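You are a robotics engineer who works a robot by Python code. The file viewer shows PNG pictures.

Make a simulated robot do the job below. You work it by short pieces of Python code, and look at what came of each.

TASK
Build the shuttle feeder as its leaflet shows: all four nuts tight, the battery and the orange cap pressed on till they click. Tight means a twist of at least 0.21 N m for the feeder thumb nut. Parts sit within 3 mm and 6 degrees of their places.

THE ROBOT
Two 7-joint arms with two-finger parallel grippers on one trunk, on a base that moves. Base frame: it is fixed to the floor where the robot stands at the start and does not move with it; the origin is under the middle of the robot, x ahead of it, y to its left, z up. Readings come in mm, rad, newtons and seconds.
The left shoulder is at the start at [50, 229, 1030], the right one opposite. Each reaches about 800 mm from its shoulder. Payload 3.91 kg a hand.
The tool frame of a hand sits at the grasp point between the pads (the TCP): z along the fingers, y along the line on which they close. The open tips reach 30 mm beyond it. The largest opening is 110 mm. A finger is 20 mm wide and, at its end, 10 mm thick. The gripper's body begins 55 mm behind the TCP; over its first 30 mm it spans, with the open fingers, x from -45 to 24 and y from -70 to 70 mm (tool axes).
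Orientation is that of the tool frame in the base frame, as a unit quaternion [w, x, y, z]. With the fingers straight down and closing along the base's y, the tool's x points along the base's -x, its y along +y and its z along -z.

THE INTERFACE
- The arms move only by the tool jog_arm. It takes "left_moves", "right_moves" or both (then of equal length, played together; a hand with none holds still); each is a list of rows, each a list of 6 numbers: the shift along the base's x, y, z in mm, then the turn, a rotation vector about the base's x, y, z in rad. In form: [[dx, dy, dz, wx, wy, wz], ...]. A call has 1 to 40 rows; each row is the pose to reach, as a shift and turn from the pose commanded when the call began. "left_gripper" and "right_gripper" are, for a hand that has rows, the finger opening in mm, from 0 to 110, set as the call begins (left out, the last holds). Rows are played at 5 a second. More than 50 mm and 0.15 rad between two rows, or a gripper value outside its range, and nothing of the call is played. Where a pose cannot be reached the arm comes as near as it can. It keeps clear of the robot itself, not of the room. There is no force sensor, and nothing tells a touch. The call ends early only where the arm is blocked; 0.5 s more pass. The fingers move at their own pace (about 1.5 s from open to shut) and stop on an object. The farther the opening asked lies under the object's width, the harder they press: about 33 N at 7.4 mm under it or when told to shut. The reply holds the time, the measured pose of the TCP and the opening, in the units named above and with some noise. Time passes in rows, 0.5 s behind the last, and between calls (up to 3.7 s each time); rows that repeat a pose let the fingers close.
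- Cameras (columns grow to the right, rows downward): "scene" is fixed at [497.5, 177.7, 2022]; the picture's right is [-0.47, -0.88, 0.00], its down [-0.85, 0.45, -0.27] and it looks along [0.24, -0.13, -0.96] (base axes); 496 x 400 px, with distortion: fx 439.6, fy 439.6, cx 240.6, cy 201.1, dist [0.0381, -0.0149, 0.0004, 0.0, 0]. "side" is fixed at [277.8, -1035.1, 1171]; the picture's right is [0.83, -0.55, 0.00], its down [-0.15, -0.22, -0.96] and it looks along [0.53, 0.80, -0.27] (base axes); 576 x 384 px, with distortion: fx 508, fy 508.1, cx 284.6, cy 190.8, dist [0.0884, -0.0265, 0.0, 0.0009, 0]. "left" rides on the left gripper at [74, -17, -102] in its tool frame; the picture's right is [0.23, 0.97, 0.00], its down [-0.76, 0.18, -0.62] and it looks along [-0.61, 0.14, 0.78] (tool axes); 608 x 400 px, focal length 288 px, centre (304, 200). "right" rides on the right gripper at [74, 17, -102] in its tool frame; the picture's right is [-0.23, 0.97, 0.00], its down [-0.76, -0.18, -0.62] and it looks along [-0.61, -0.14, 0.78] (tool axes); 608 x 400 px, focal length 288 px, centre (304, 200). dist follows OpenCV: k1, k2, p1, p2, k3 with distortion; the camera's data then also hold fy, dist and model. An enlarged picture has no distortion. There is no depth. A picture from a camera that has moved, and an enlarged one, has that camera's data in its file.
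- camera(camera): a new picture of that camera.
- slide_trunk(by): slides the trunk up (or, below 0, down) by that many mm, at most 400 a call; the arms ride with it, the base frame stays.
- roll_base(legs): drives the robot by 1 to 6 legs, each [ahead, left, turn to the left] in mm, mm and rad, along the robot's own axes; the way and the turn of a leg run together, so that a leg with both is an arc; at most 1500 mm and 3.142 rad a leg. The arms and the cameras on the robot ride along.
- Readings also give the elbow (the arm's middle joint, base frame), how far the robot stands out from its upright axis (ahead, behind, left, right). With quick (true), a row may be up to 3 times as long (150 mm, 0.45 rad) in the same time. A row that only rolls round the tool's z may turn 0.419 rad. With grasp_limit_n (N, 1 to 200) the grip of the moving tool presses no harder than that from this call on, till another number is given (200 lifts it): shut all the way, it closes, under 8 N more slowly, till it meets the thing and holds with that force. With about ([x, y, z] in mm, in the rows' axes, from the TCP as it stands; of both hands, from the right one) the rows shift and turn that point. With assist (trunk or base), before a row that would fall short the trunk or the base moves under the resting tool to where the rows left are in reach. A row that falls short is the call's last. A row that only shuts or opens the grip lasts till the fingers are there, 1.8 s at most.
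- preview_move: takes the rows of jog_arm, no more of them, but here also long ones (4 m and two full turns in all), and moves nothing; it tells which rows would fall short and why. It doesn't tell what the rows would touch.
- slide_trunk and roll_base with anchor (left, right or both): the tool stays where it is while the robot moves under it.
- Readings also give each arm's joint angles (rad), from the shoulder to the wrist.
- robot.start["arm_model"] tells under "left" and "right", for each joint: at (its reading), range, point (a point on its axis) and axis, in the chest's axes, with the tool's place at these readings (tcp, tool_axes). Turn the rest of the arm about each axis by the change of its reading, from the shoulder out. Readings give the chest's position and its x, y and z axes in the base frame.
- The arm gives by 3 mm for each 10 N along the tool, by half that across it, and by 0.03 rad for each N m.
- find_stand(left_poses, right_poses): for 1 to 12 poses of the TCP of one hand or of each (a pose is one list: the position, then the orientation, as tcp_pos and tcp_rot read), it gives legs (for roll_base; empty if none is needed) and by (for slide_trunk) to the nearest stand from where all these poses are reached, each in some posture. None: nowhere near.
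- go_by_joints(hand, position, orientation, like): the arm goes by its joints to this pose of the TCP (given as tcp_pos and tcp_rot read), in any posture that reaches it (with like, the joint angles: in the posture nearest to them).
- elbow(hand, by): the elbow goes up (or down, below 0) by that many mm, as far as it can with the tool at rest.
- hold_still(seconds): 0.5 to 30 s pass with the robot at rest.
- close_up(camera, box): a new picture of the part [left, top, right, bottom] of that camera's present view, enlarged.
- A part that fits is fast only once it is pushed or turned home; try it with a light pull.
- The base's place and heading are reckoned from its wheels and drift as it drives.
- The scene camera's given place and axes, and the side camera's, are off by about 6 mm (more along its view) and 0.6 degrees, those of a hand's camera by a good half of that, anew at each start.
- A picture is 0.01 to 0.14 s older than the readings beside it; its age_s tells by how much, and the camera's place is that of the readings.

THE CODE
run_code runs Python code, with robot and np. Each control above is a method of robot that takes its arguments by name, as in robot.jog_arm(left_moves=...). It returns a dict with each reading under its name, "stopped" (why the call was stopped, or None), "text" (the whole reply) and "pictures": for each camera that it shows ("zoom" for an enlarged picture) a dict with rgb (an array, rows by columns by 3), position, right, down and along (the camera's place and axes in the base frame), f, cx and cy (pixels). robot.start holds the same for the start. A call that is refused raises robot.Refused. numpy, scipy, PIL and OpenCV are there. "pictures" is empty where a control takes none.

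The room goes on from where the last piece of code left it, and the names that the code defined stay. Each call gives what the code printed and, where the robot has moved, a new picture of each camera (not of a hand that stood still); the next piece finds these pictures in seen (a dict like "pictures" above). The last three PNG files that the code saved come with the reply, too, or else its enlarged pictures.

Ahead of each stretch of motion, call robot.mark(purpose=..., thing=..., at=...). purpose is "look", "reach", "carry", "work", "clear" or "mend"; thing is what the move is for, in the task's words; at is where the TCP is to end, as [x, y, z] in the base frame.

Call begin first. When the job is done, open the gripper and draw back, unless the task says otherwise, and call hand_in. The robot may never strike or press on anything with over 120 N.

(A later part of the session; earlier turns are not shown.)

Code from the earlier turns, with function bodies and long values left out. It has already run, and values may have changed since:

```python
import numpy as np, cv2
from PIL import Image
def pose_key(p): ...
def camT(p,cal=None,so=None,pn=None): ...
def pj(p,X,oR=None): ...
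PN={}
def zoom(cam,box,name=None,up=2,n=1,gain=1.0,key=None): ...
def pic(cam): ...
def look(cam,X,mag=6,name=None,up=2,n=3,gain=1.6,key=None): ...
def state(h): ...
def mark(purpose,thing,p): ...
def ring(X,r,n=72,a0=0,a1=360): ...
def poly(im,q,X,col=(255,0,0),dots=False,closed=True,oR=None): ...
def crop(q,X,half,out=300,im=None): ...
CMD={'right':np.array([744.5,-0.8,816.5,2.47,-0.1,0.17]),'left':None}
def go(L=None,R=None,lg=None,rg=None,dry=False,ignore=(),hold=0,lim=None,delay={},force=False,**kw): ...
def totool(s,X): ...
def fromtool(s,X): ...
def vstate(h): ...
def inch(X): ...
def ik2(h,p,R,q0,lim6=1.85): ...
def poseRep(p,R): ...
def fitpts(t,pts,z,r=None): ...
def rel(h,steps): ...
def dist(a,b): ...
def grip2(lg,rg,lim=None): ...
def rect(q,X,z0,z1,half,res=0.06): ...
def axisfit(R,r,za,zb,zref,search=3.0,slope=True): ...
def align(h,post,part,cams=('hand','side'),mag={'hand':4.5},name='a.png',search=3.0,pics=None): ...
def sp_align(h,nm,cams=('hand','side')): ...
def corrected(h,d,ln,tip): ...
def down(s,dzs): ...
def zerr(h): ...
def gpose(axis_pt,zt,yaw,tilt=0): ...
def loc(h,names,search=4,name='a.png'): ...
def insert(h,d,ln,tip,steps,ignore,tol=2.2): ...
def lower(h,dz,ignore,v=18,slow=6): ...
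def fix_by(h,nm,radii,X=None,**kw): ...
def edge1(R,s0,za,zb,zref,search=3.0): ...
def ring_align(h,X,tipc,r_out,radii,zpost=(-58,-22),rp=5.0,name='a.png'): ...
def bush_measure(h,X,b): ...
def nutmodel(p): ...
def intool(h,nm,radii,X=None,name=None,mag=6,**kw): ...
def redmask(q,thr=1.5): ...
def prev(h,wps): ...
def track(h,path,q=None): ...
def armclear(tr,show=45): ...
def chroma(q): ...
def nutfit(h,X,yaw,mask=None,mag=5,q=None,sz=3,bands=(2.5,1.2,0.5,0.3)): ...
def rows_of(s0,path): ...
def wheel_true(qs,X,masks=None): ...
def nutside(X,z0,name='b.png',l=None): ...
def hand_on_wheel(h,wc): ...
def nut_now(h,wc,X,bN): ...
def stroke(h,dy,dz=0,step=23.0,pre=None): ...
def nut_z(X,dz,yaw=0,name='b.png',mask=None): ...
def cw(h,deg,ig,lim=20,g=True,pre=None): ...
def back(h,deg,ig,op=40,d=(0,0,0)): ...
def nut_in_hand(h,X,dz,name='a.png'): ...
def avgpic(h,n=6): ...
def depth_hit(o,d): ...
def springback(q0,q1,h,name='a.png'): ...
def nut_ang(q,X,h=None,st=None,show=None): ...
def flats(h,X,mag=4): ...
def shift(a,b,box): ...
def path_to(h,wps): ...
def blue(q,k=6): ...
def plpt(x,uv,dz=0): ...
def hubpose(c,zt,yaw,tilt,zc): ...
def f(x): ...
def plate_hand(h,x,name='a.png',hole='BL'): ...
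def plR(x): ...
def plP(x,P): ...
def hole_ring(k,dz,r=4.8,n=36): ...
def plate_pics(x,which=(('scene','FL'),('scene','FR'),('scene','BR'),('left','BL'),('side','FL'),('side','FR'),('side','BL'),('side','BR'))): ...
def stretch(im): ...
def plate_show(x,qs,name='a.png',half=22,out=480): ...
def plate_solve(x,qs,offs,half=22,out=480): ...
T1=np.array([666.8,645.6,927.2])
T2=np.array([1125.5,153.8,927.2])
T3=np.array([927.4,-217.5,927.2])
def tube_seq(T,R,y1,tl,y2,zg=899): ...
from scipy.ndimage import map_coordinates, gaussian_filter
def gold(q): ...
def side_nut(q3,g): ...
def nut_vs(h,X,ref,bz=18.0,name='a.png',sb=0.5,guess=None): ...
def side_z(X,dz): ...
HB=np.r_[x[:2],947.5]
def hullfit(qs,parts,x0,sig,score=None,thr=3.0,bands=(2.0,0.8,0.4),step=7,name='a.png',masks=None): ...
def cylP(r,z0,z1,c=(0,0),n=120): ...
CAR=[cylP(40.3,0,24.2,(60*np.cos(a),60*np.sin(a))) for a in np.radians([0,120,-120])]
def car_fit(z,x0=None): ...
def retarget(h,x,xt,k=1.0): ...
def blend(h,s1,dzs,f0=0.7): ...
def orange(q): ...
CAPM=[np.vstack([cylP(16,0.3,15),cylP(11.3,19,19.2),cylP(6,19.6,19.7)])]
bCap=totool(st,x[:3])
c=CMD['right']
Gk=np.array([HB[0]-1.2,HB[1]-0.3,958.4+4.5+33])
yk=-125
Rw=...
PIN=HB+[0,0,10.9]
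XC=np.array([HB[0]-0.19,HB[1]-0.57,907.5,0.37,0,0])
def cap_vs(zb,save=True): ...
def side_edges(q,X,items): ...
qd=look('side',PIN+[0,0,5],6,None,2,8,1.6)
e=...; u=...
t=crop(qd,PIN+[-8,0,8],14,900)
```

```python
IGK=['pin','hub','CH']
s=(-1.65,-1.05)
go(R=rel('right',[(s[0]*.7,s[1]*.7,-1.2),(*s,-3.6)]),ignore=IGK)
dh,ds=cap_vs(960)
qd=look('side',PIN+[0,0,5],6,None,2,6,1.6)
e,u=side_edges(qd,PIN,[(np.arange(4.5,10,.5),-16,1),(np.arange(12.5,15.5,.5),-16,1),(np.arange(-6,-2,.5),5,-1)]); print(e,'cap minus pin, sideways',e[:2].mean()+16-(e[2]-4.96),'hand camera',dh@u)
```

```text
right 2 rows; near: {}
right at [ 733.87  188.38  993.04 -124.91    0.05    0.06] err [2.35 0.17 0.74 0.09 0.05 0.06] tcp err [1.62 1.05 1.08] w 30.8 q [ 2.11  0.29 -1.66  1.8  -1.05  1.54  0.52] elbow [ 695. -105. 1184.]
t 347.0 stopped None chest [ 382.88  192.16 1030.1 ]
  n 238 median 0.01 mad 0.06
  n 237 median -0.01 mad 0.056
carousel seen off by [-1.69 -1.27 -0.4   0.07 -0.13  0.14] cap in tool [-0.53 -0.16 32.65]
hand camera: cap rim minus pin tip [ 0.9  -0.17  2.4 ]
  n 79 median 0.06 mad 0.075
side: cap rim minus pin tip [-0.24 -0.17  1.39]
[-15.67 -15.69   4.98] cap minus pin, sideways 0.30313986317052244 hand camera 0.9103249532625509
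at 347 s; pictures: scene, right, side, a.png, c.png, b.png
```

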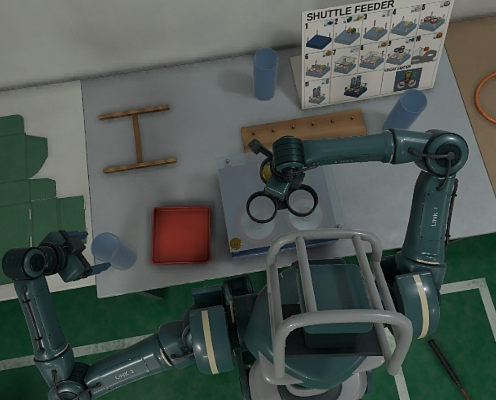

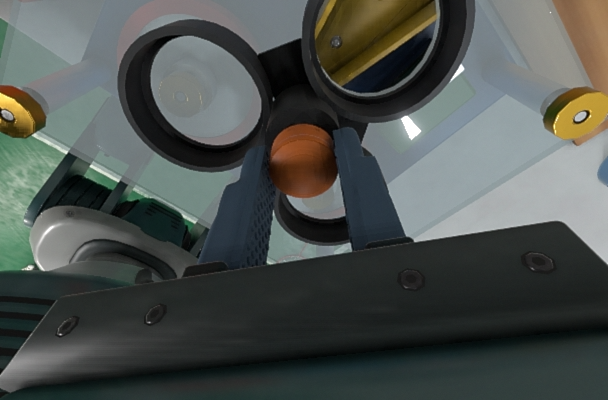

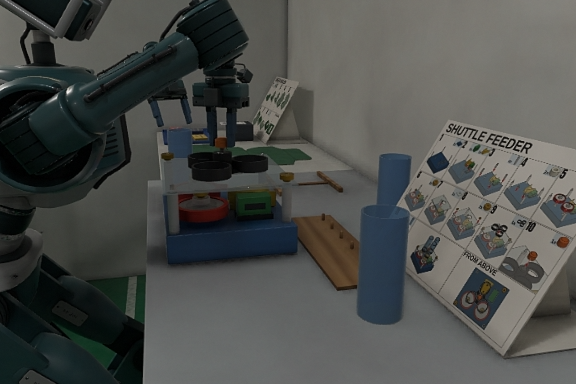

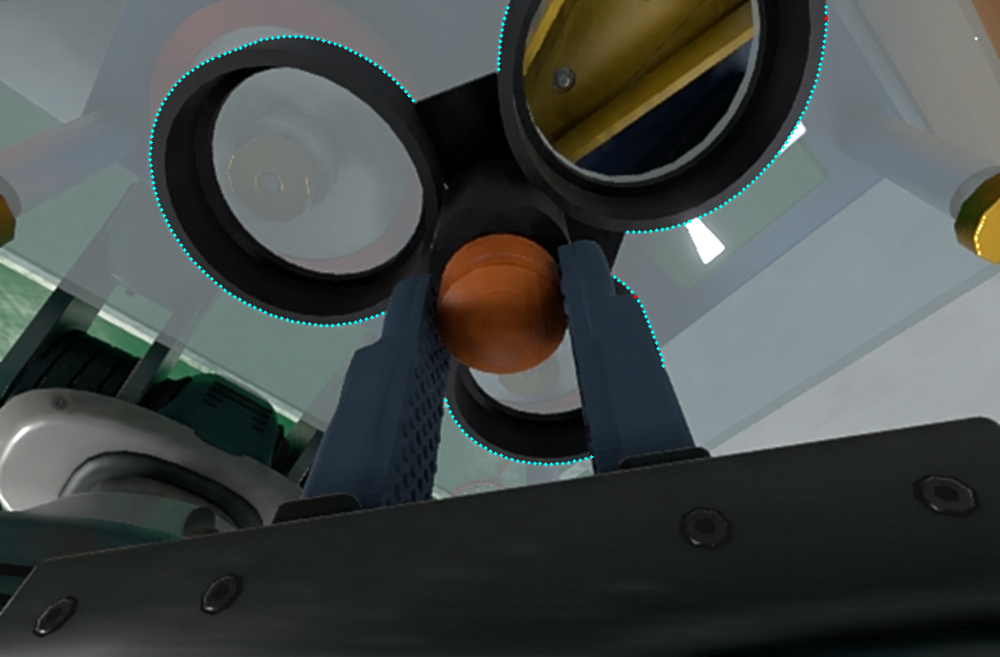

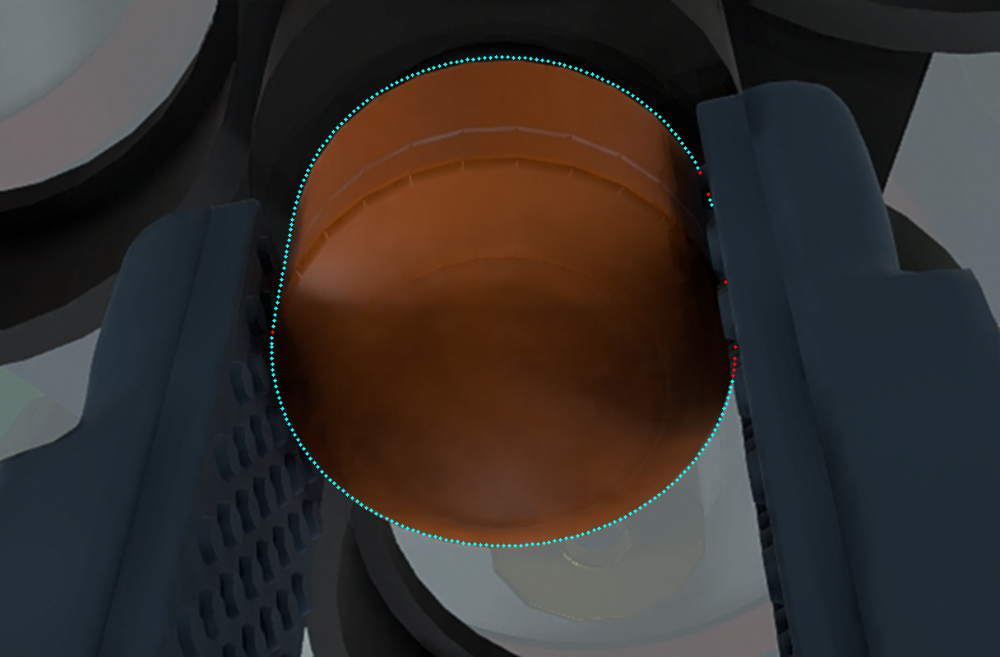

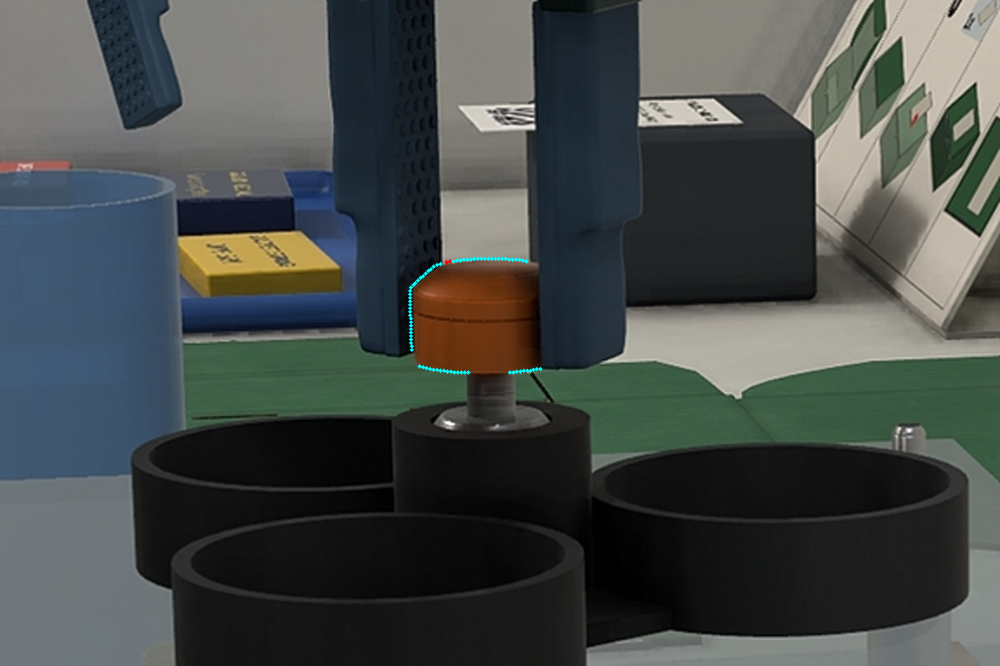

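```python
import inspect
mark('carry','orange cap',[731.1,188.5,979.5])
r=go(R=rel('right',[(-0.4,0.3,-1.0),(-0.4,0.3,-3.5),(-0.4,0.3,-6.0)]),ignore=IGK)
print(zerr('right'),state('right'),CMD['right'])
print(cap_vs(0))
```

```text
right 3 rows; near: {}
right at [ 733.04  188.11  988.21 -124.89   -0.02    0.16] err [ 1.92 -0.4   1.91  0.11 -0.02  0.16] tcp err [1.2  0.68 0.78] w 30.8 q [ 2.11  0.29 -1.66  1.81 -1.06  1.52  0.52] elbow [ 693. -108. 1182.]
t 347.9 stopped None chest [ 382.98  192.19 1030.1 ]
1.3463454032435038 [ 733.04  188.11  988.21 -124.89   -0.02    0.16] [ 731.12  188.51  986.3  -125.      0.      0.  ]
  n 250 median 0.02 mad 0.051
  n 236 median -0.0 mad 0.057
carousel seen off by [-1.42 -1.74  0.5   0.05 -0.29  0.18] cap in tool [-0.49 -0.16 32.55]
hand camera: cap rim minus pin tip [-0.    0.09 -3.24]
  n 85 median 0.06 mad 0.088
side: cap rim minus pin tip [-1.18  0.09 -4.32]
(array([-0.  ,  0.09, -3.24]), array([-1.18,  0.09, -4.32]))
at 348 s; pictures: scene, right, side, a.png, c.png, b.png
```

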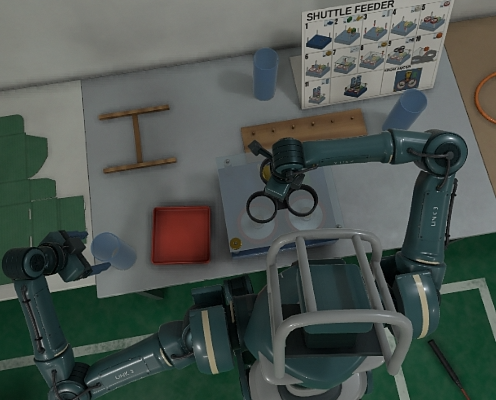

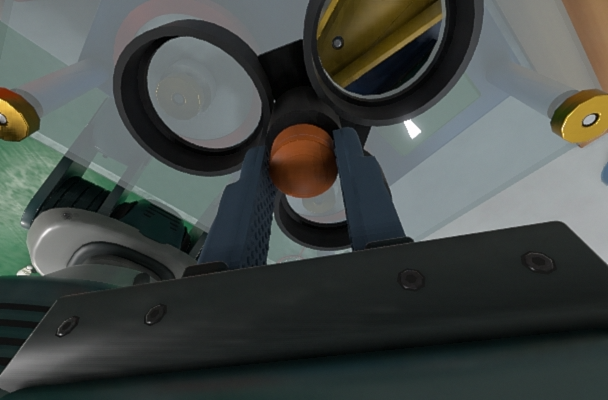

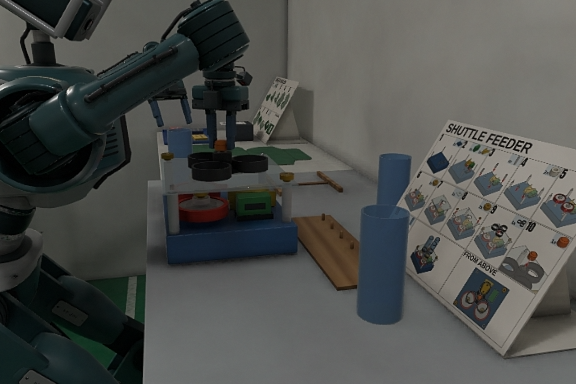

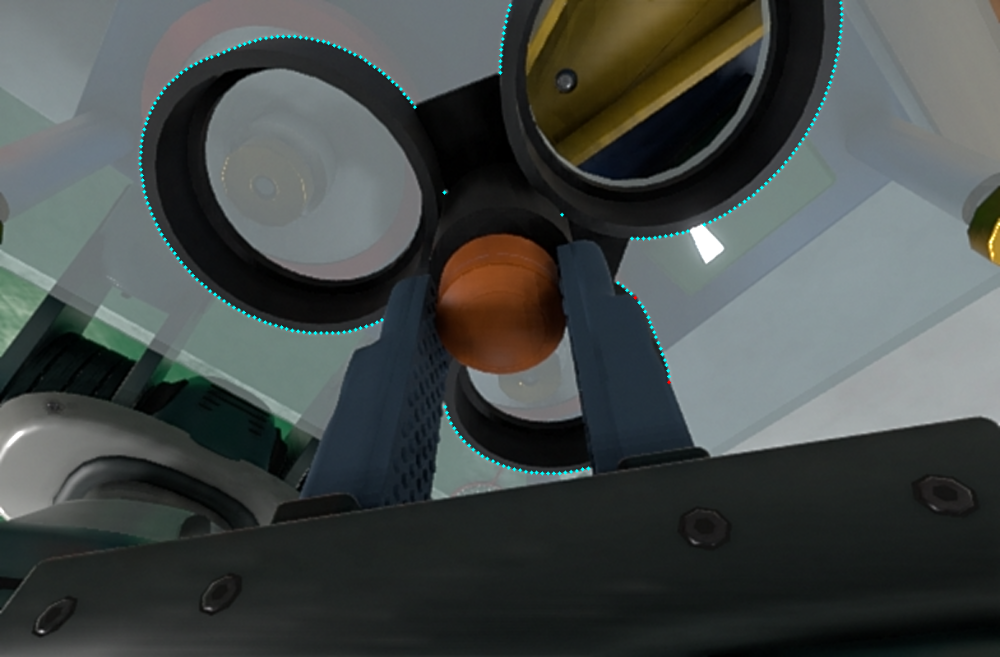

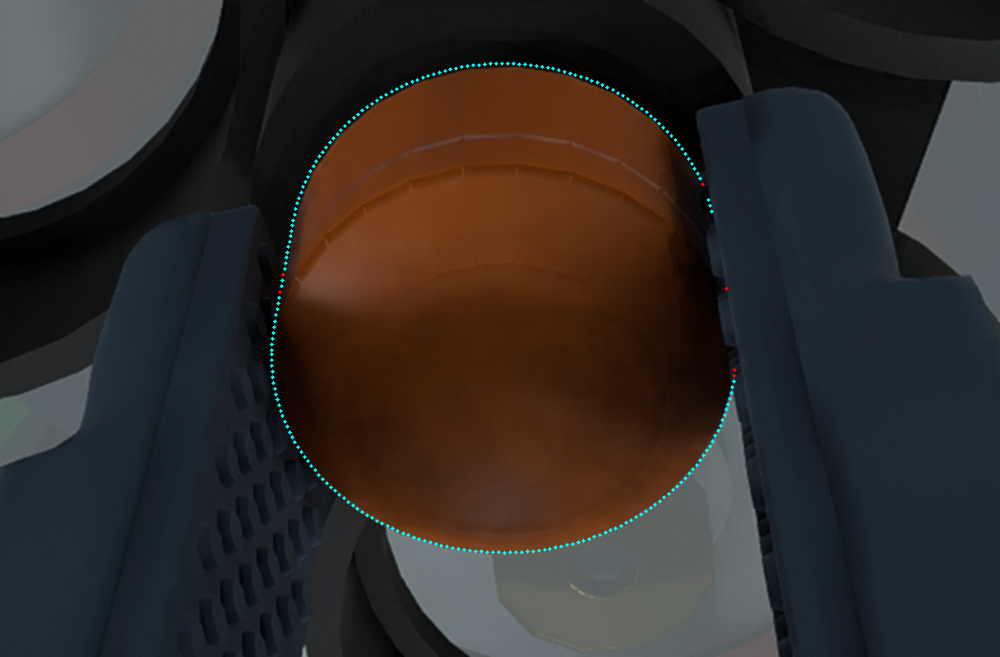

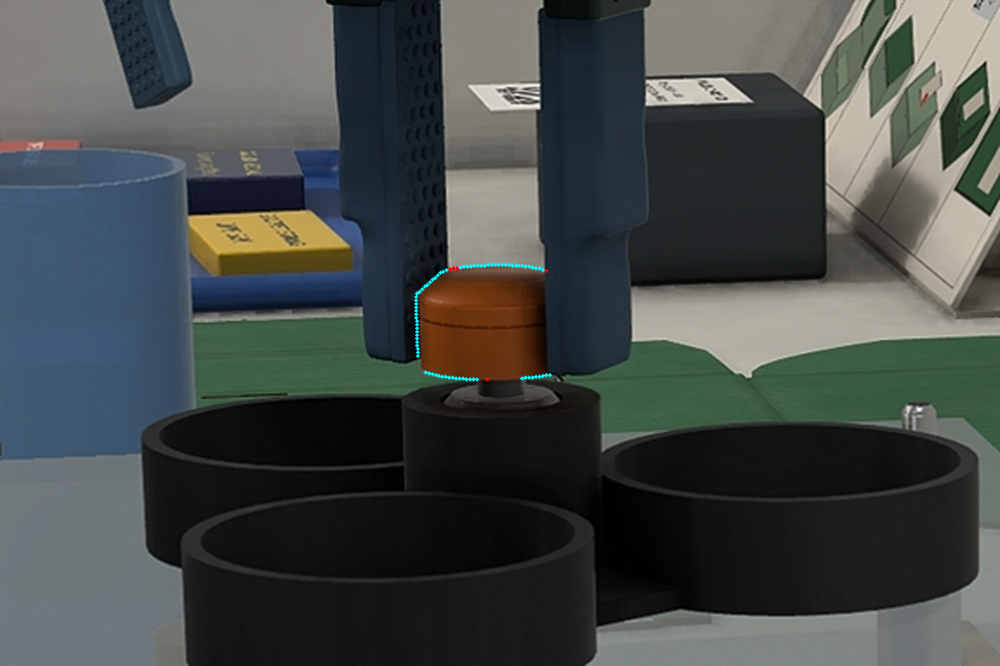

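```python
mark('work','orange cap',[731.1,188.5,979.5])
r=go(R=rel('right',[(0,0,-3),(0,0,-6),(0,0,-9),(0,0,-12),(0,0,-14.5)]),ignore=IGK+['CR1','CR2','CR3'],force=True)
print(zerr('right'),state('right'),CMD['right'])
print(cap_vs(0))
```

```text
right 5 rows; near: {}
right at [ 734.87  189.17  982.31 -125.04   -0.2     0.07] err [ 3.75  0.66 10.51 -0.04 -0.2   0.07] tcp err [ 2.52  1.13 10.48] w 30.8 q [ 2.1   0.29 -1.68  1.82 -1.07  1.5   0.52] elbow [ 696. -108. 1182.]
t 349.0 stopped None chest [ 382.06  192.41 1031.2 ]
10.495956374851858 [ 734.87  189.17  982.31 -125.04   -0.2     0.07] [ 731.12  188.51  971.8  -125.      0.      0.  ]
  n 243 median 0.03 mad 0.048
  n 239 median -0.01 mad 0.062
carousel seen off by [-0.15 -0.71  0.45  0.02 -0.12  0.08] cap in tool [-0.59 -0.19 32.65]
hand camera: cap rim minus pin tip [ 0.35  0.08 -9.19]
  n 61 median -0.01 mad 0.074
side: cap rim minus pin tip [ -0.61   0.08 -10.82]
(array([ 0.35,  0.08, -9.19]), array([ -0.61,   0.08, -10.82]))
at 349 s; pictures: scene, right, side, a.png, c.png, b.png
```

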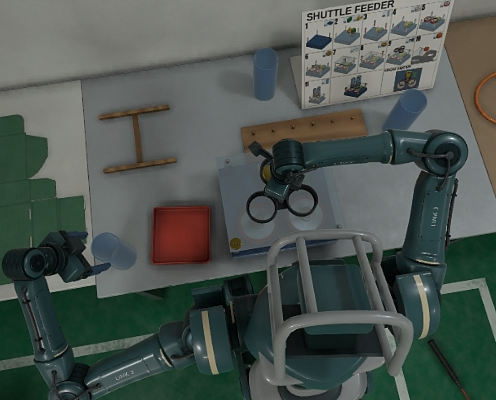

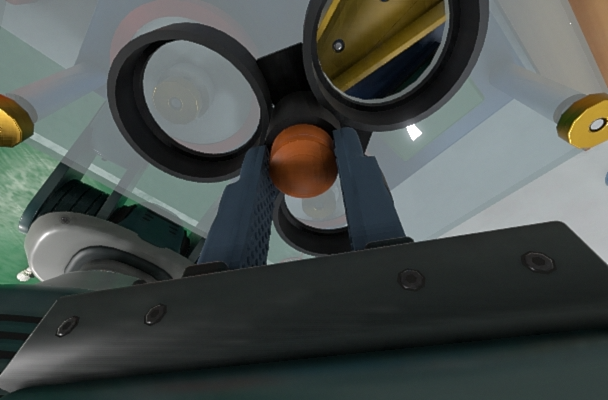

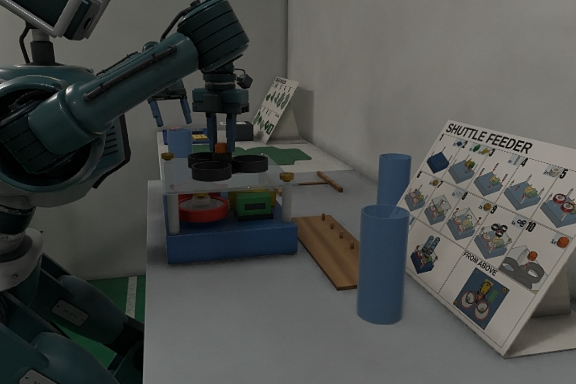

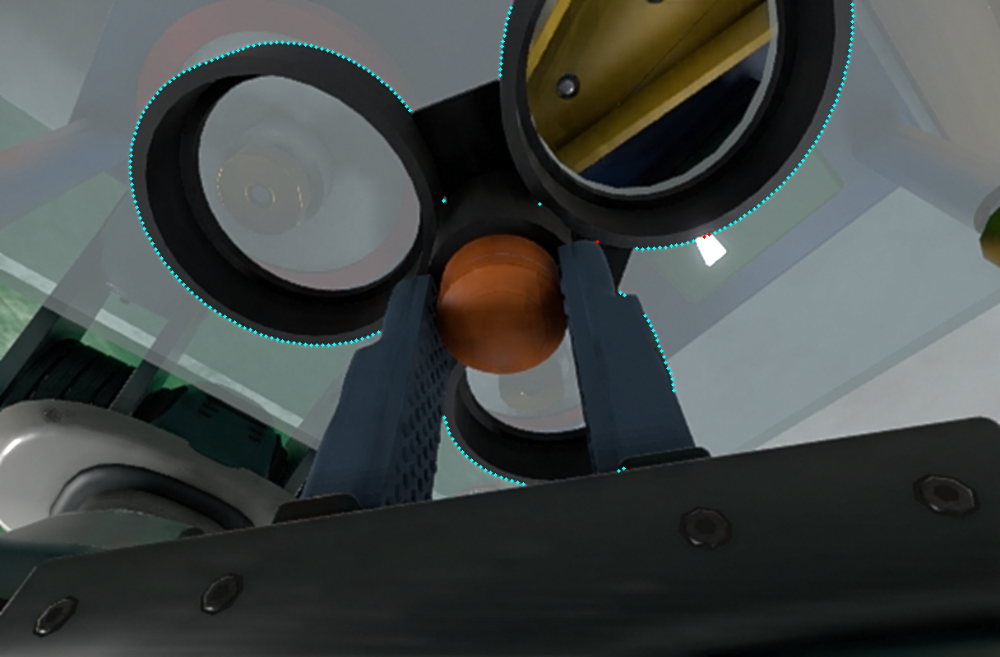

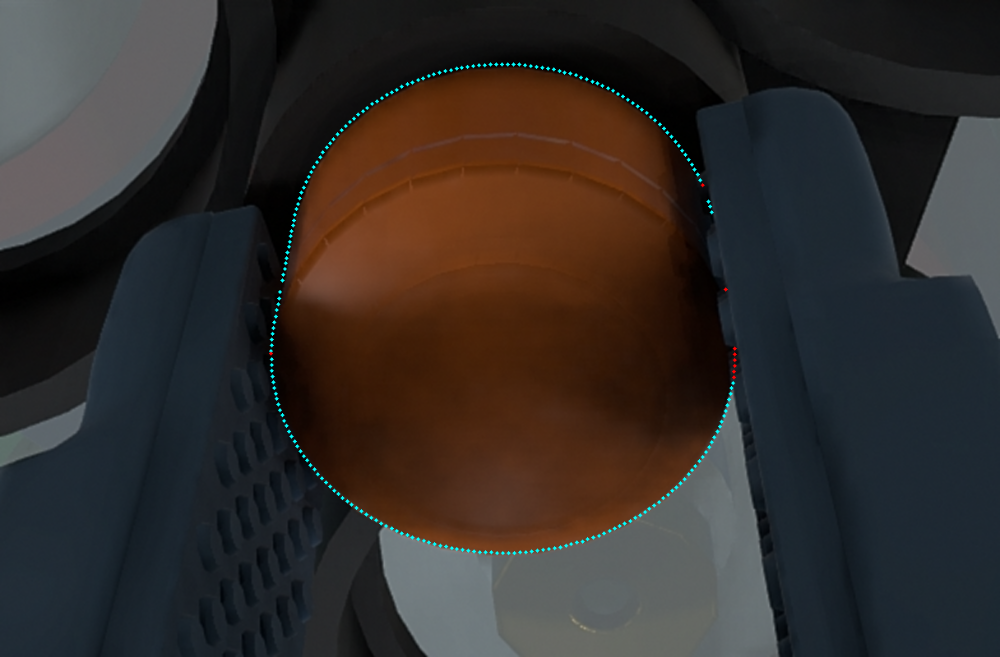

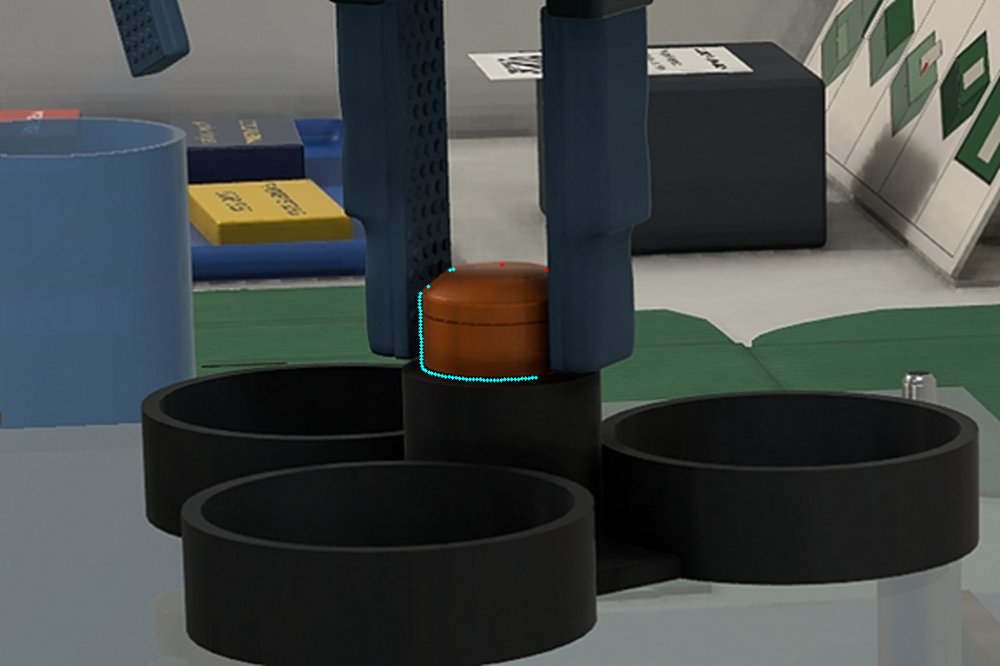

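```python
mark('work','orange cap',[731.1,188.5,983.5])
r=go(R=rel('right',[(0,0,5),(0,0,9),(0,0,12.2)]),ignore=IGK+['CR1','CR2','CR3'],force=True)
print(zerr('right'),state('right'),CMD['right'])
print(cap_vs(0))
```

```text
right 3 rows; near: {}
right at [ 732.46  188.1   981.71 -124.95   -0.07   -0.01] err [ 1.34 -0.41 -2.29  0.05 -0.07 -0.01] tcp err [ 2.62  1.17 -1.72] w 30.8 q [ 2.1   0.29 -1.68  1.82 -1.06  1.5   0.52] elbow [ 696. -108. 1182.]
t 349.8 stopped None chest [ 381.78  191.36 1029.9 ]
-2.0058716130988614 [ 732.46  188.1   981.71 -124.95   -0.07   -0.01] [ 731.12  188.51  984.   -125.      0.      0.  ]
  n 246 median 0.03 mad 0.055
  n 238 median -0.01 mad 0.063
carousel seen off by [-2.63 -1.83 -0.19  0.07 -0.15  0.13] cap in tool [-0.57 -0.18 32.6 ]
hand camera: cap rim minus pin tip [ 0.38  0.14 -9.11]
  n 68 median 0.0 mad 0.074
side: cap rim minus pin tip [ -0.66   0.14 -10.15]
(array([ 0.38,  0.14, -9.11]), array([ -0.66,   0.14, -10.15]))
at 350 s; pictures: scene, side, a.png, c.png, b.png
```

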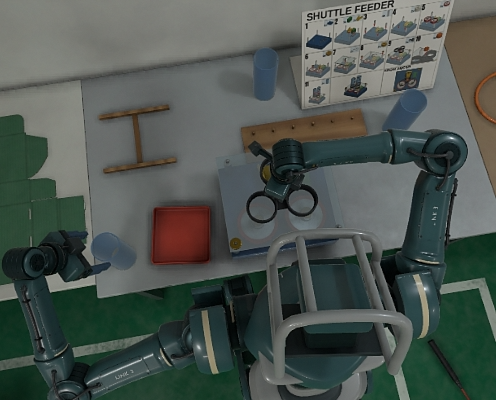

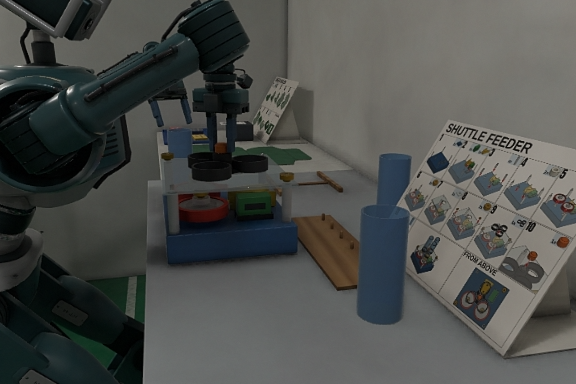

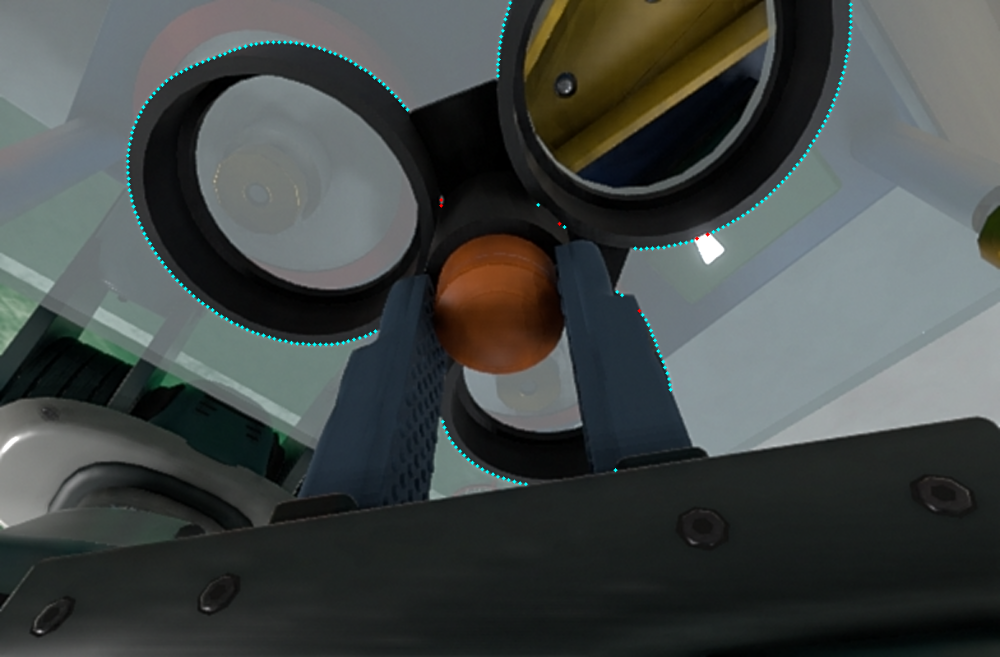

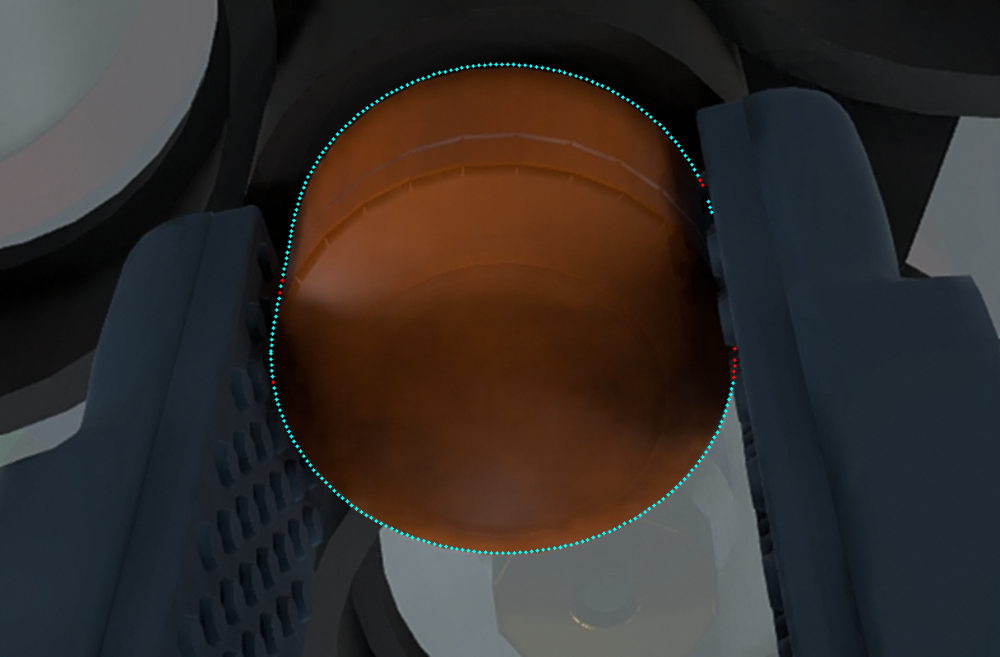

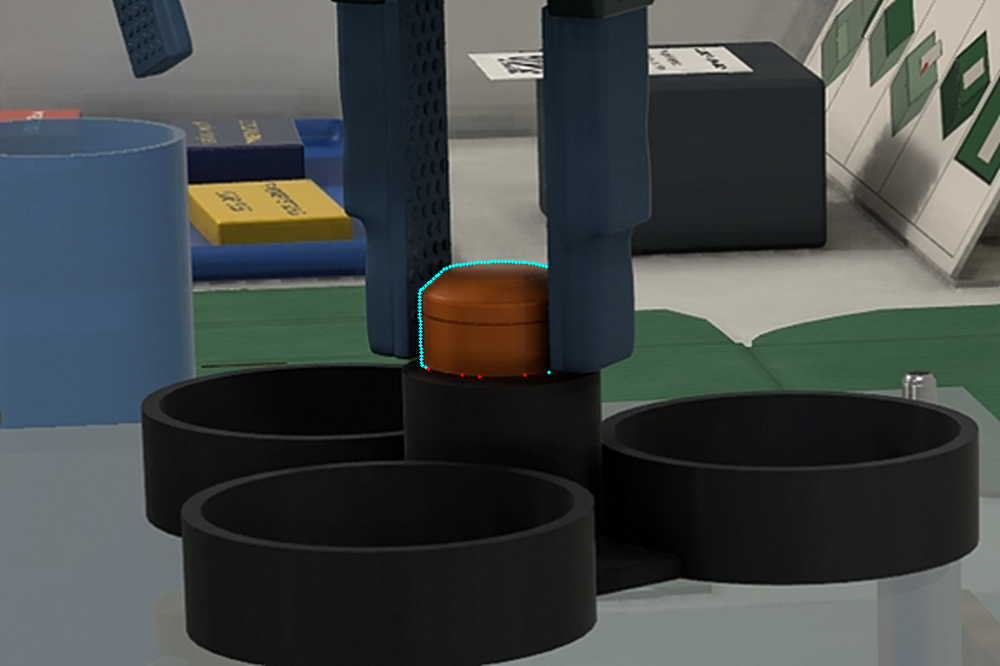

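```python
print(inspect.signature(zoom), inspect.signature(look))
a=robot.close_up(camera='side',box=[380,180,500,300])['pictures']['zoom']['rgb']
b=robot.close_up(camera='scene',box=[298,60,378,115])['pictures']['zoom']['rgb']
Image.fromarray(cv2.resize(np.clip(a*1.5,0,255).astype(np.uint8),None,fx=2,fy=2,interpolation=cv2.INTER_CUBIC)).save('a.png')
Image.fromarray(cv2.resize(b,None,fx=2.4,fy=2.4,interpolation=cv2.INTER_CUBIC)).save('b.png')
q=pic('left'); Image.fromarray(cv2.resize(q['rgb'],None,fx=2,fy=2,interpolation=cv2.INTER_CUBIC)).save('c.png')
print(T1,T2,T3)
```

```text
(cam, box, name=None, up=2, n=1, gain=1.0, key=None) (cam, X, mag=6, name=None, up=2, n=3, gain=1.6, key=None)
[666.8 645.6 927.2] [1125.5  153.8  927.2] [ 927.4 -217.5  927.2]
at 350 s; pictures: a.png, b.png, c.png
```

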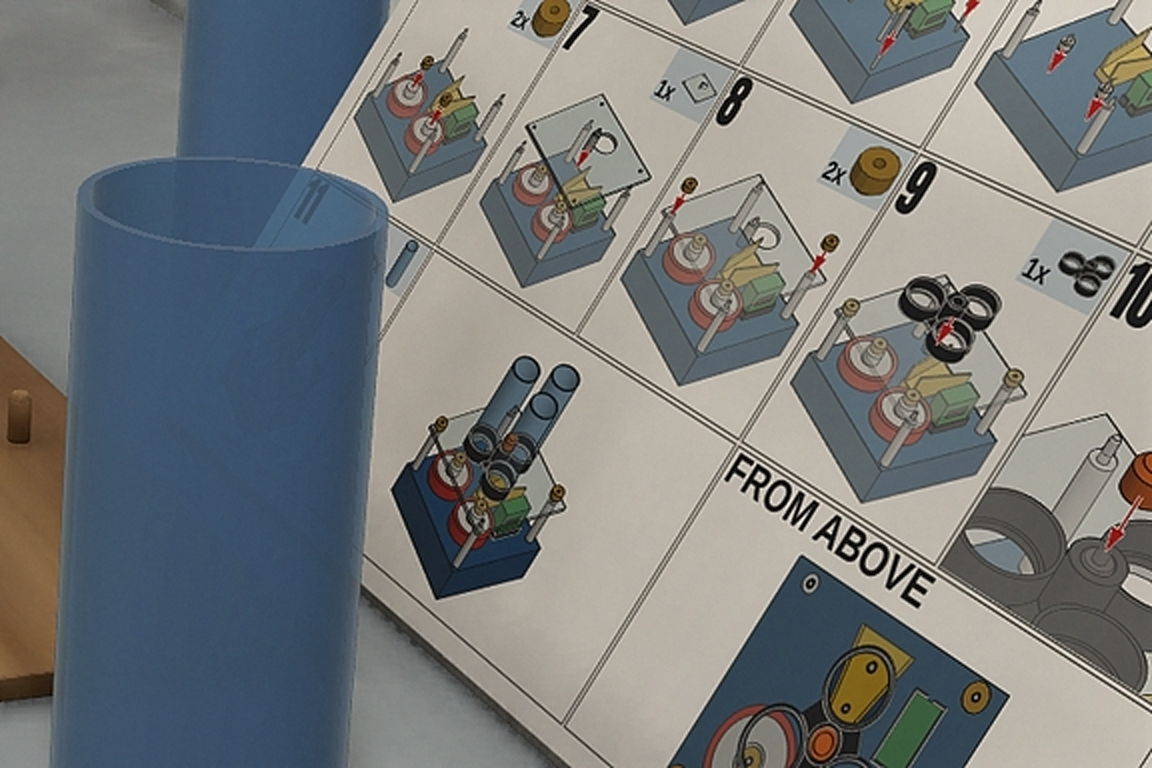

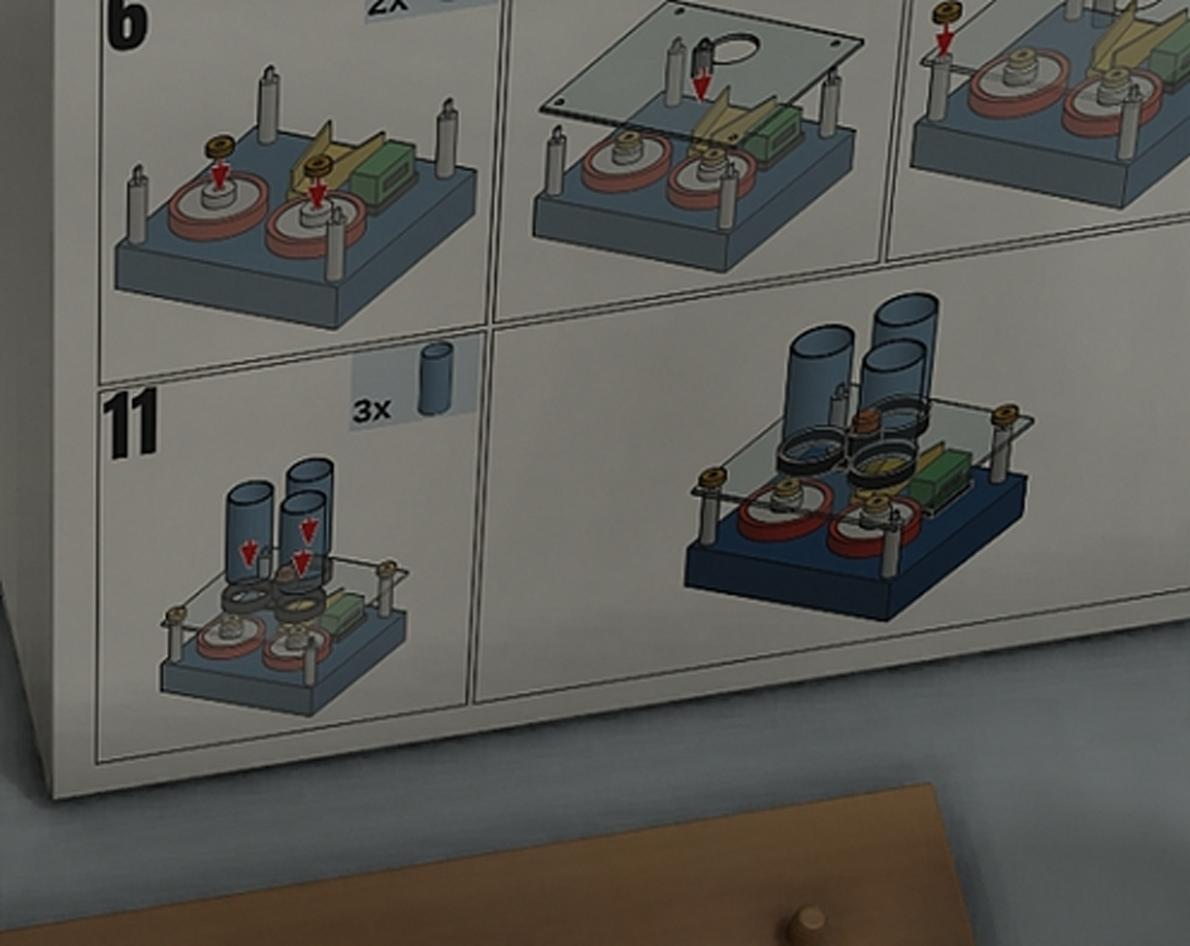

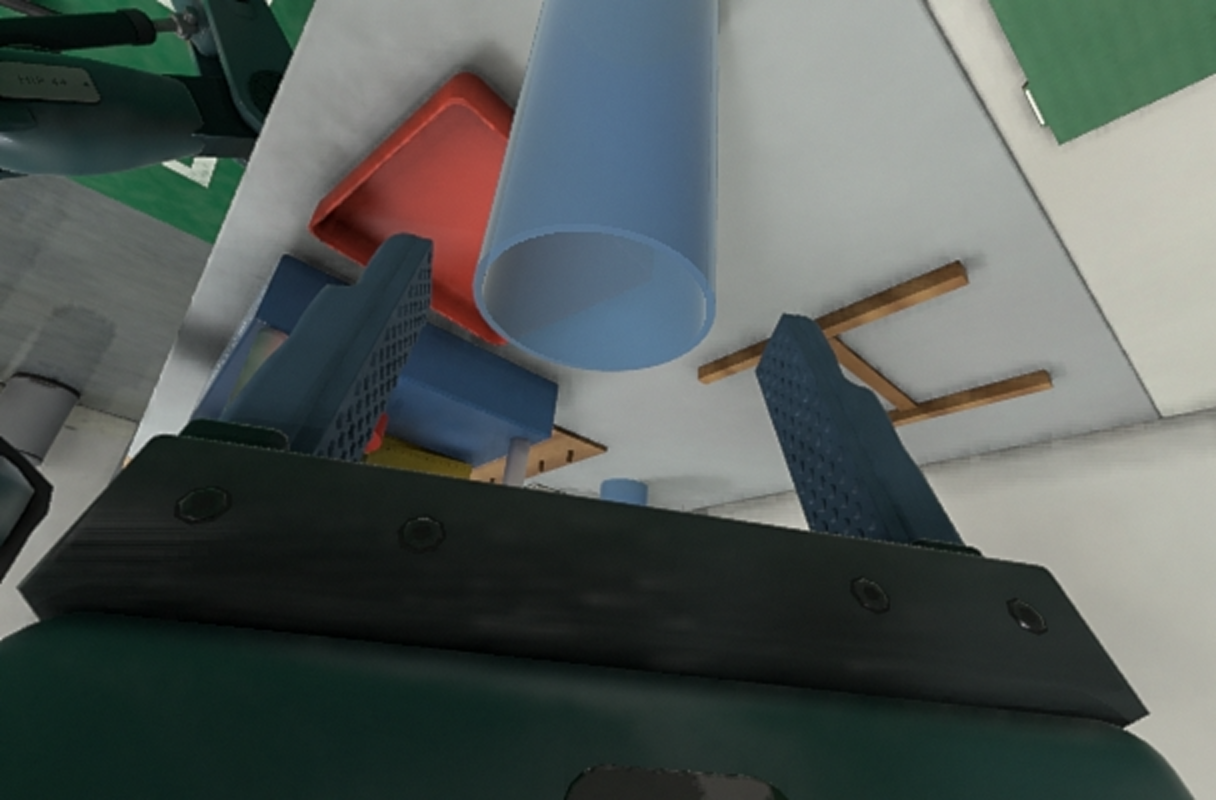

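```python
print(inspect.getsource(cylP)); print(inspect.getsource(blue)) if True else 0
def TUB(r,h=170): return [cylP(r,0,h,(0,0))]
qs=[look('side',np.r_[T3[:2],842],2.6,None,2,4,1.6), look('scene',np.r_[T3[:2],842],6,None,2,4,1.6)]
for r_ in (33.5,35.5):
    x=hullfit(qs,TUB(r_),[*T3[:2],757.5,0,0,0],[3,3,1,0,0,0],score=blue,thr=2,bands=(4,3,2.5),name='a.png'); print(r_,x)
```

```text
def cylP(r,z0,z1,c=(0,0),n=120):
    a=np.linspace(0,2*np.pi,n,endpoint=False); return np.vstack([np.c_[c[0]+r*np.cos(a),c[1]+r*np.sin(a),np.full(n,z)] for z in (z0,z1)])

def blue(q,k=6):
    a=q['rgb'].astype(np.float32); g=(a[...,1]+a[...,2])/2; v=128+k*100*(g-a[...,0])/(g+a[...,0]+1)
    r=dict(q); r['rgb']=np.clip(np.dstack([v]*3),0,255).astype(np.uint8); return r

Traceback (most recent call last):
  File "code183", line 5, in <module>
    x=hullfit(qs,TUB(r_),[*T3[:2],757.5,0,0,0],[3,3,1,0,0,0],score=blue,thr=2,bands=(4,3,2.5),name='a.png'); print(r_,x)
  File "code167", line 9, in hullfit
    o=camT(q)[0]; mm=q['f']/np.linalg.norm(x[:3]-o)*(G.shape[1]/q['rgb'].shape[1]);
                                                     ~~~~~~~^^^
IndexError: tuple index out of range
at 350 s; pictures: 3136_zoom.png, 3137_zoom.png, 3138_zoom.png
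```

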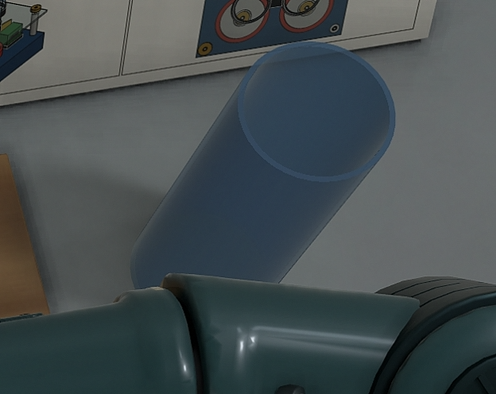

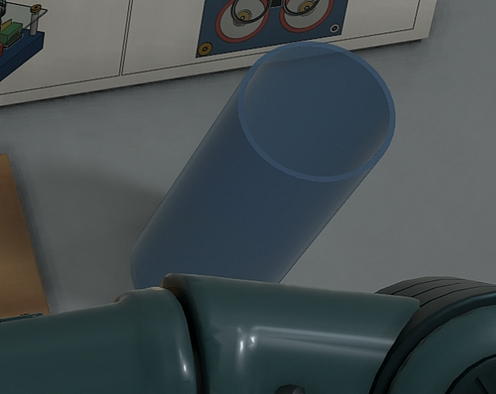

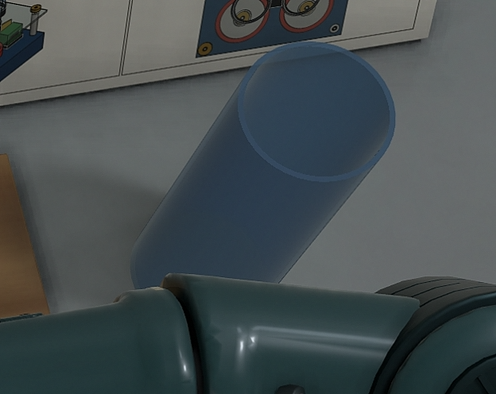

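```python
def tblue(q):
    a=q['rgb'].astype(float); return -400*(a[...,2]-a[...,0])/(a[...,2]+a[...,0]+1)
for r_ in (33.5,35.5):
    x=hullfit(qs,TUB(r_),[*T3[:2],757.5,0,0,0],[3,3,1,0,0,0],score=tblue,thr=2,bands=(4,3,2.5),name='a.png'); print(r_,x)
Image.fromarray(qs[0]['rgb']).save('b.png')
```

```text
n 158 median -0.05 mad 0.229
  n 162 median -0.07 mad 1.117
33.5 [ 927.49 -221.32  758.8     0.      0.      0.  ]
  n 230 median -0.14 mad 0.388
  n 194 median -0.21 mad 0.496
35.5 [ 927.12 -217.7   757.84    0.      0.      0.  ]
at 350 s; pictures: a.png, b.png
```

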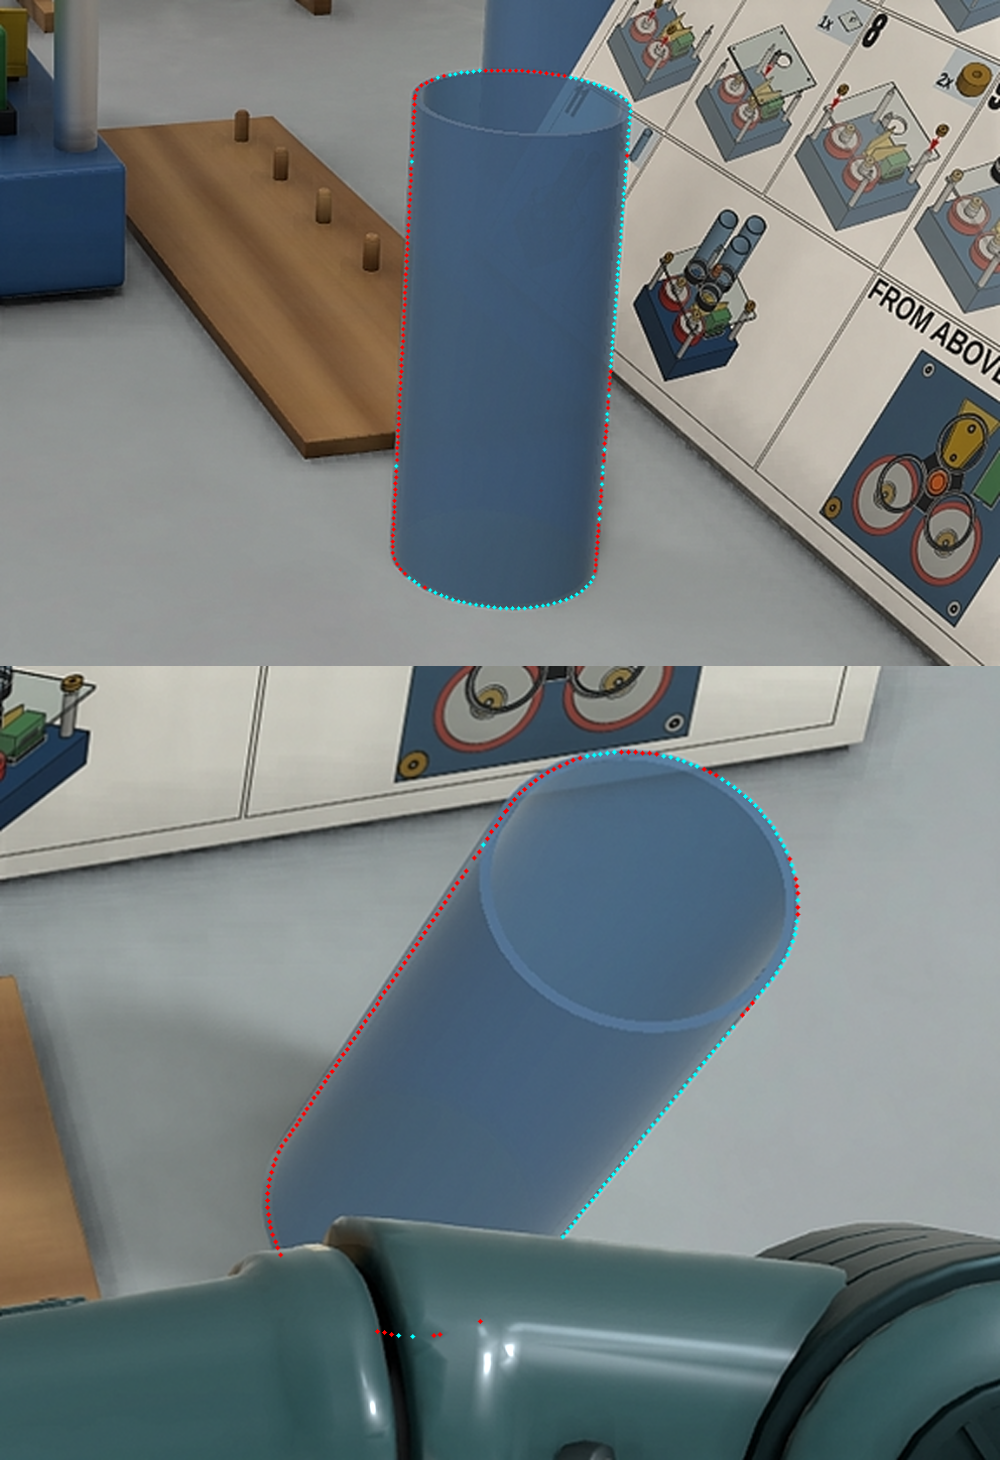

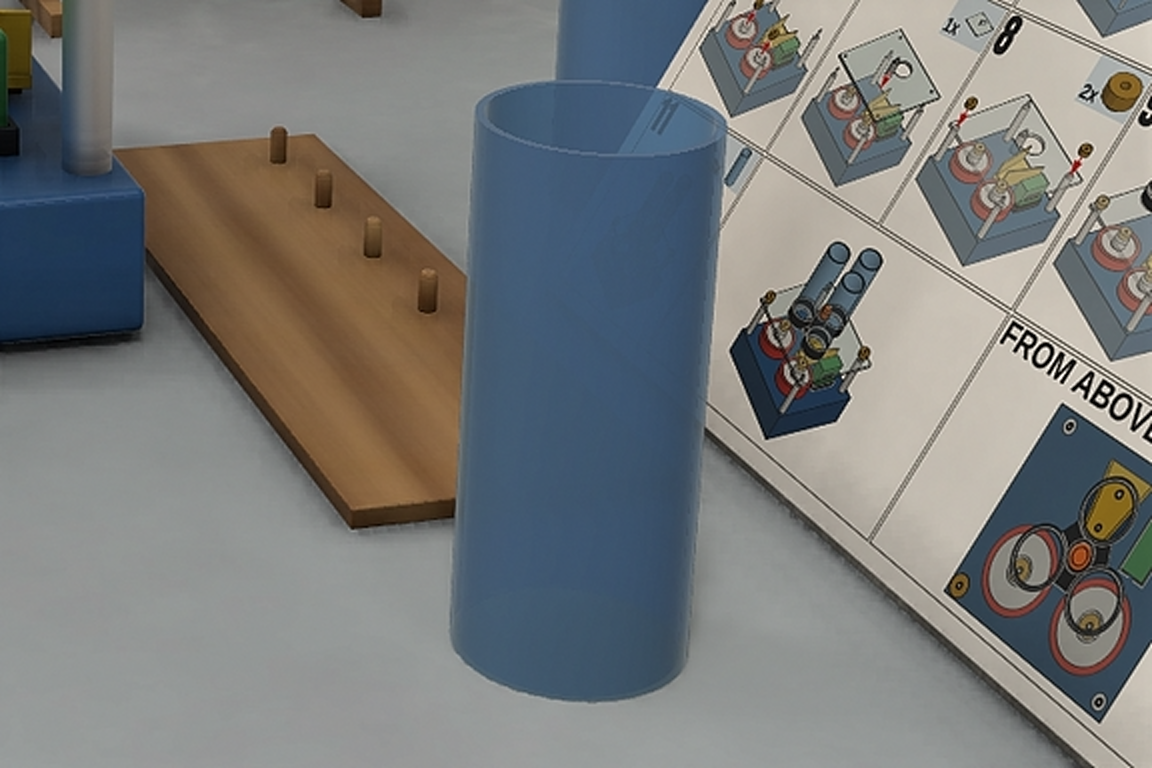

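```python
def tlum(q):
    a=q['rgb'].astype(float); return np.sqrt(a[...,0]*0.6+a[...,1]*0.4)*16
for r_ in (35.75,36,36.25):
    x=hullfit(qs,TUB(r_),[927.1,-217.6,757.6,0,0,0],[3,3,1,0,0,0],score=tlum,thr=2,bands=(1.2,0.8,0.6),name='a.png'); print(r_,x)
q2=[look('scene',np.r_[T2[:2],842],6,None,2,4,1.6),look('side',np.r_[T2[:2],880],4,None,2,4,1.6)]
x2=hullfit(q2,TUB(36),[*T2[:2],757.6,0,0,0],[3,3,1,0,0,0],score=tlum,thr=2,bands=(3,1.2,0.6),name='b.png'); print(x2)
q1=[look('scene',np.r_[T1[:2],842],6,None,2,4,1.6),look('side',np.r_[T1[:2],900],6,None,2,4,1.6)]
x1=hullfit(q1,TUB(36),[*T1[:2],757.6,0,0,0],[3,3,1,0,0,0],score=tlum,thr=2,bands=(3,1.2,0.6),name='c.png'); print(x1)
```

```text
n 166 median 0.06 mad 0.167
  n 102 median -0.04 mad 0.119
35.75 [ 927.31 -217.72  757.64    0.      0.      0.  ]
  n 165 median -0.09 mad 0.144
  n 147 median -0.14 mad 0.139
36 [ 927.23 -217.21  757.64    0.      0.      0.  ]
  n 185 median 0.0 mad 0.089
  n 173 median 0.02 mad 0.053
36.25 [ 927.22 -216.92  757.61    0.      0.      0.  ]
  n 89 median -0.1 mad 0.147
  n 126 median -0.06 mad 0.131
[1125.61  154.08  757.44    0.      0.      0.  ]
  n 172 median -0.25 mad 0.247
  n 57 median -0.02 mad 0.155
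[667.07 645.51 756.84   0.     0.     0.  ]
at 350 s; pictures: a.png, b.png, c.png
```

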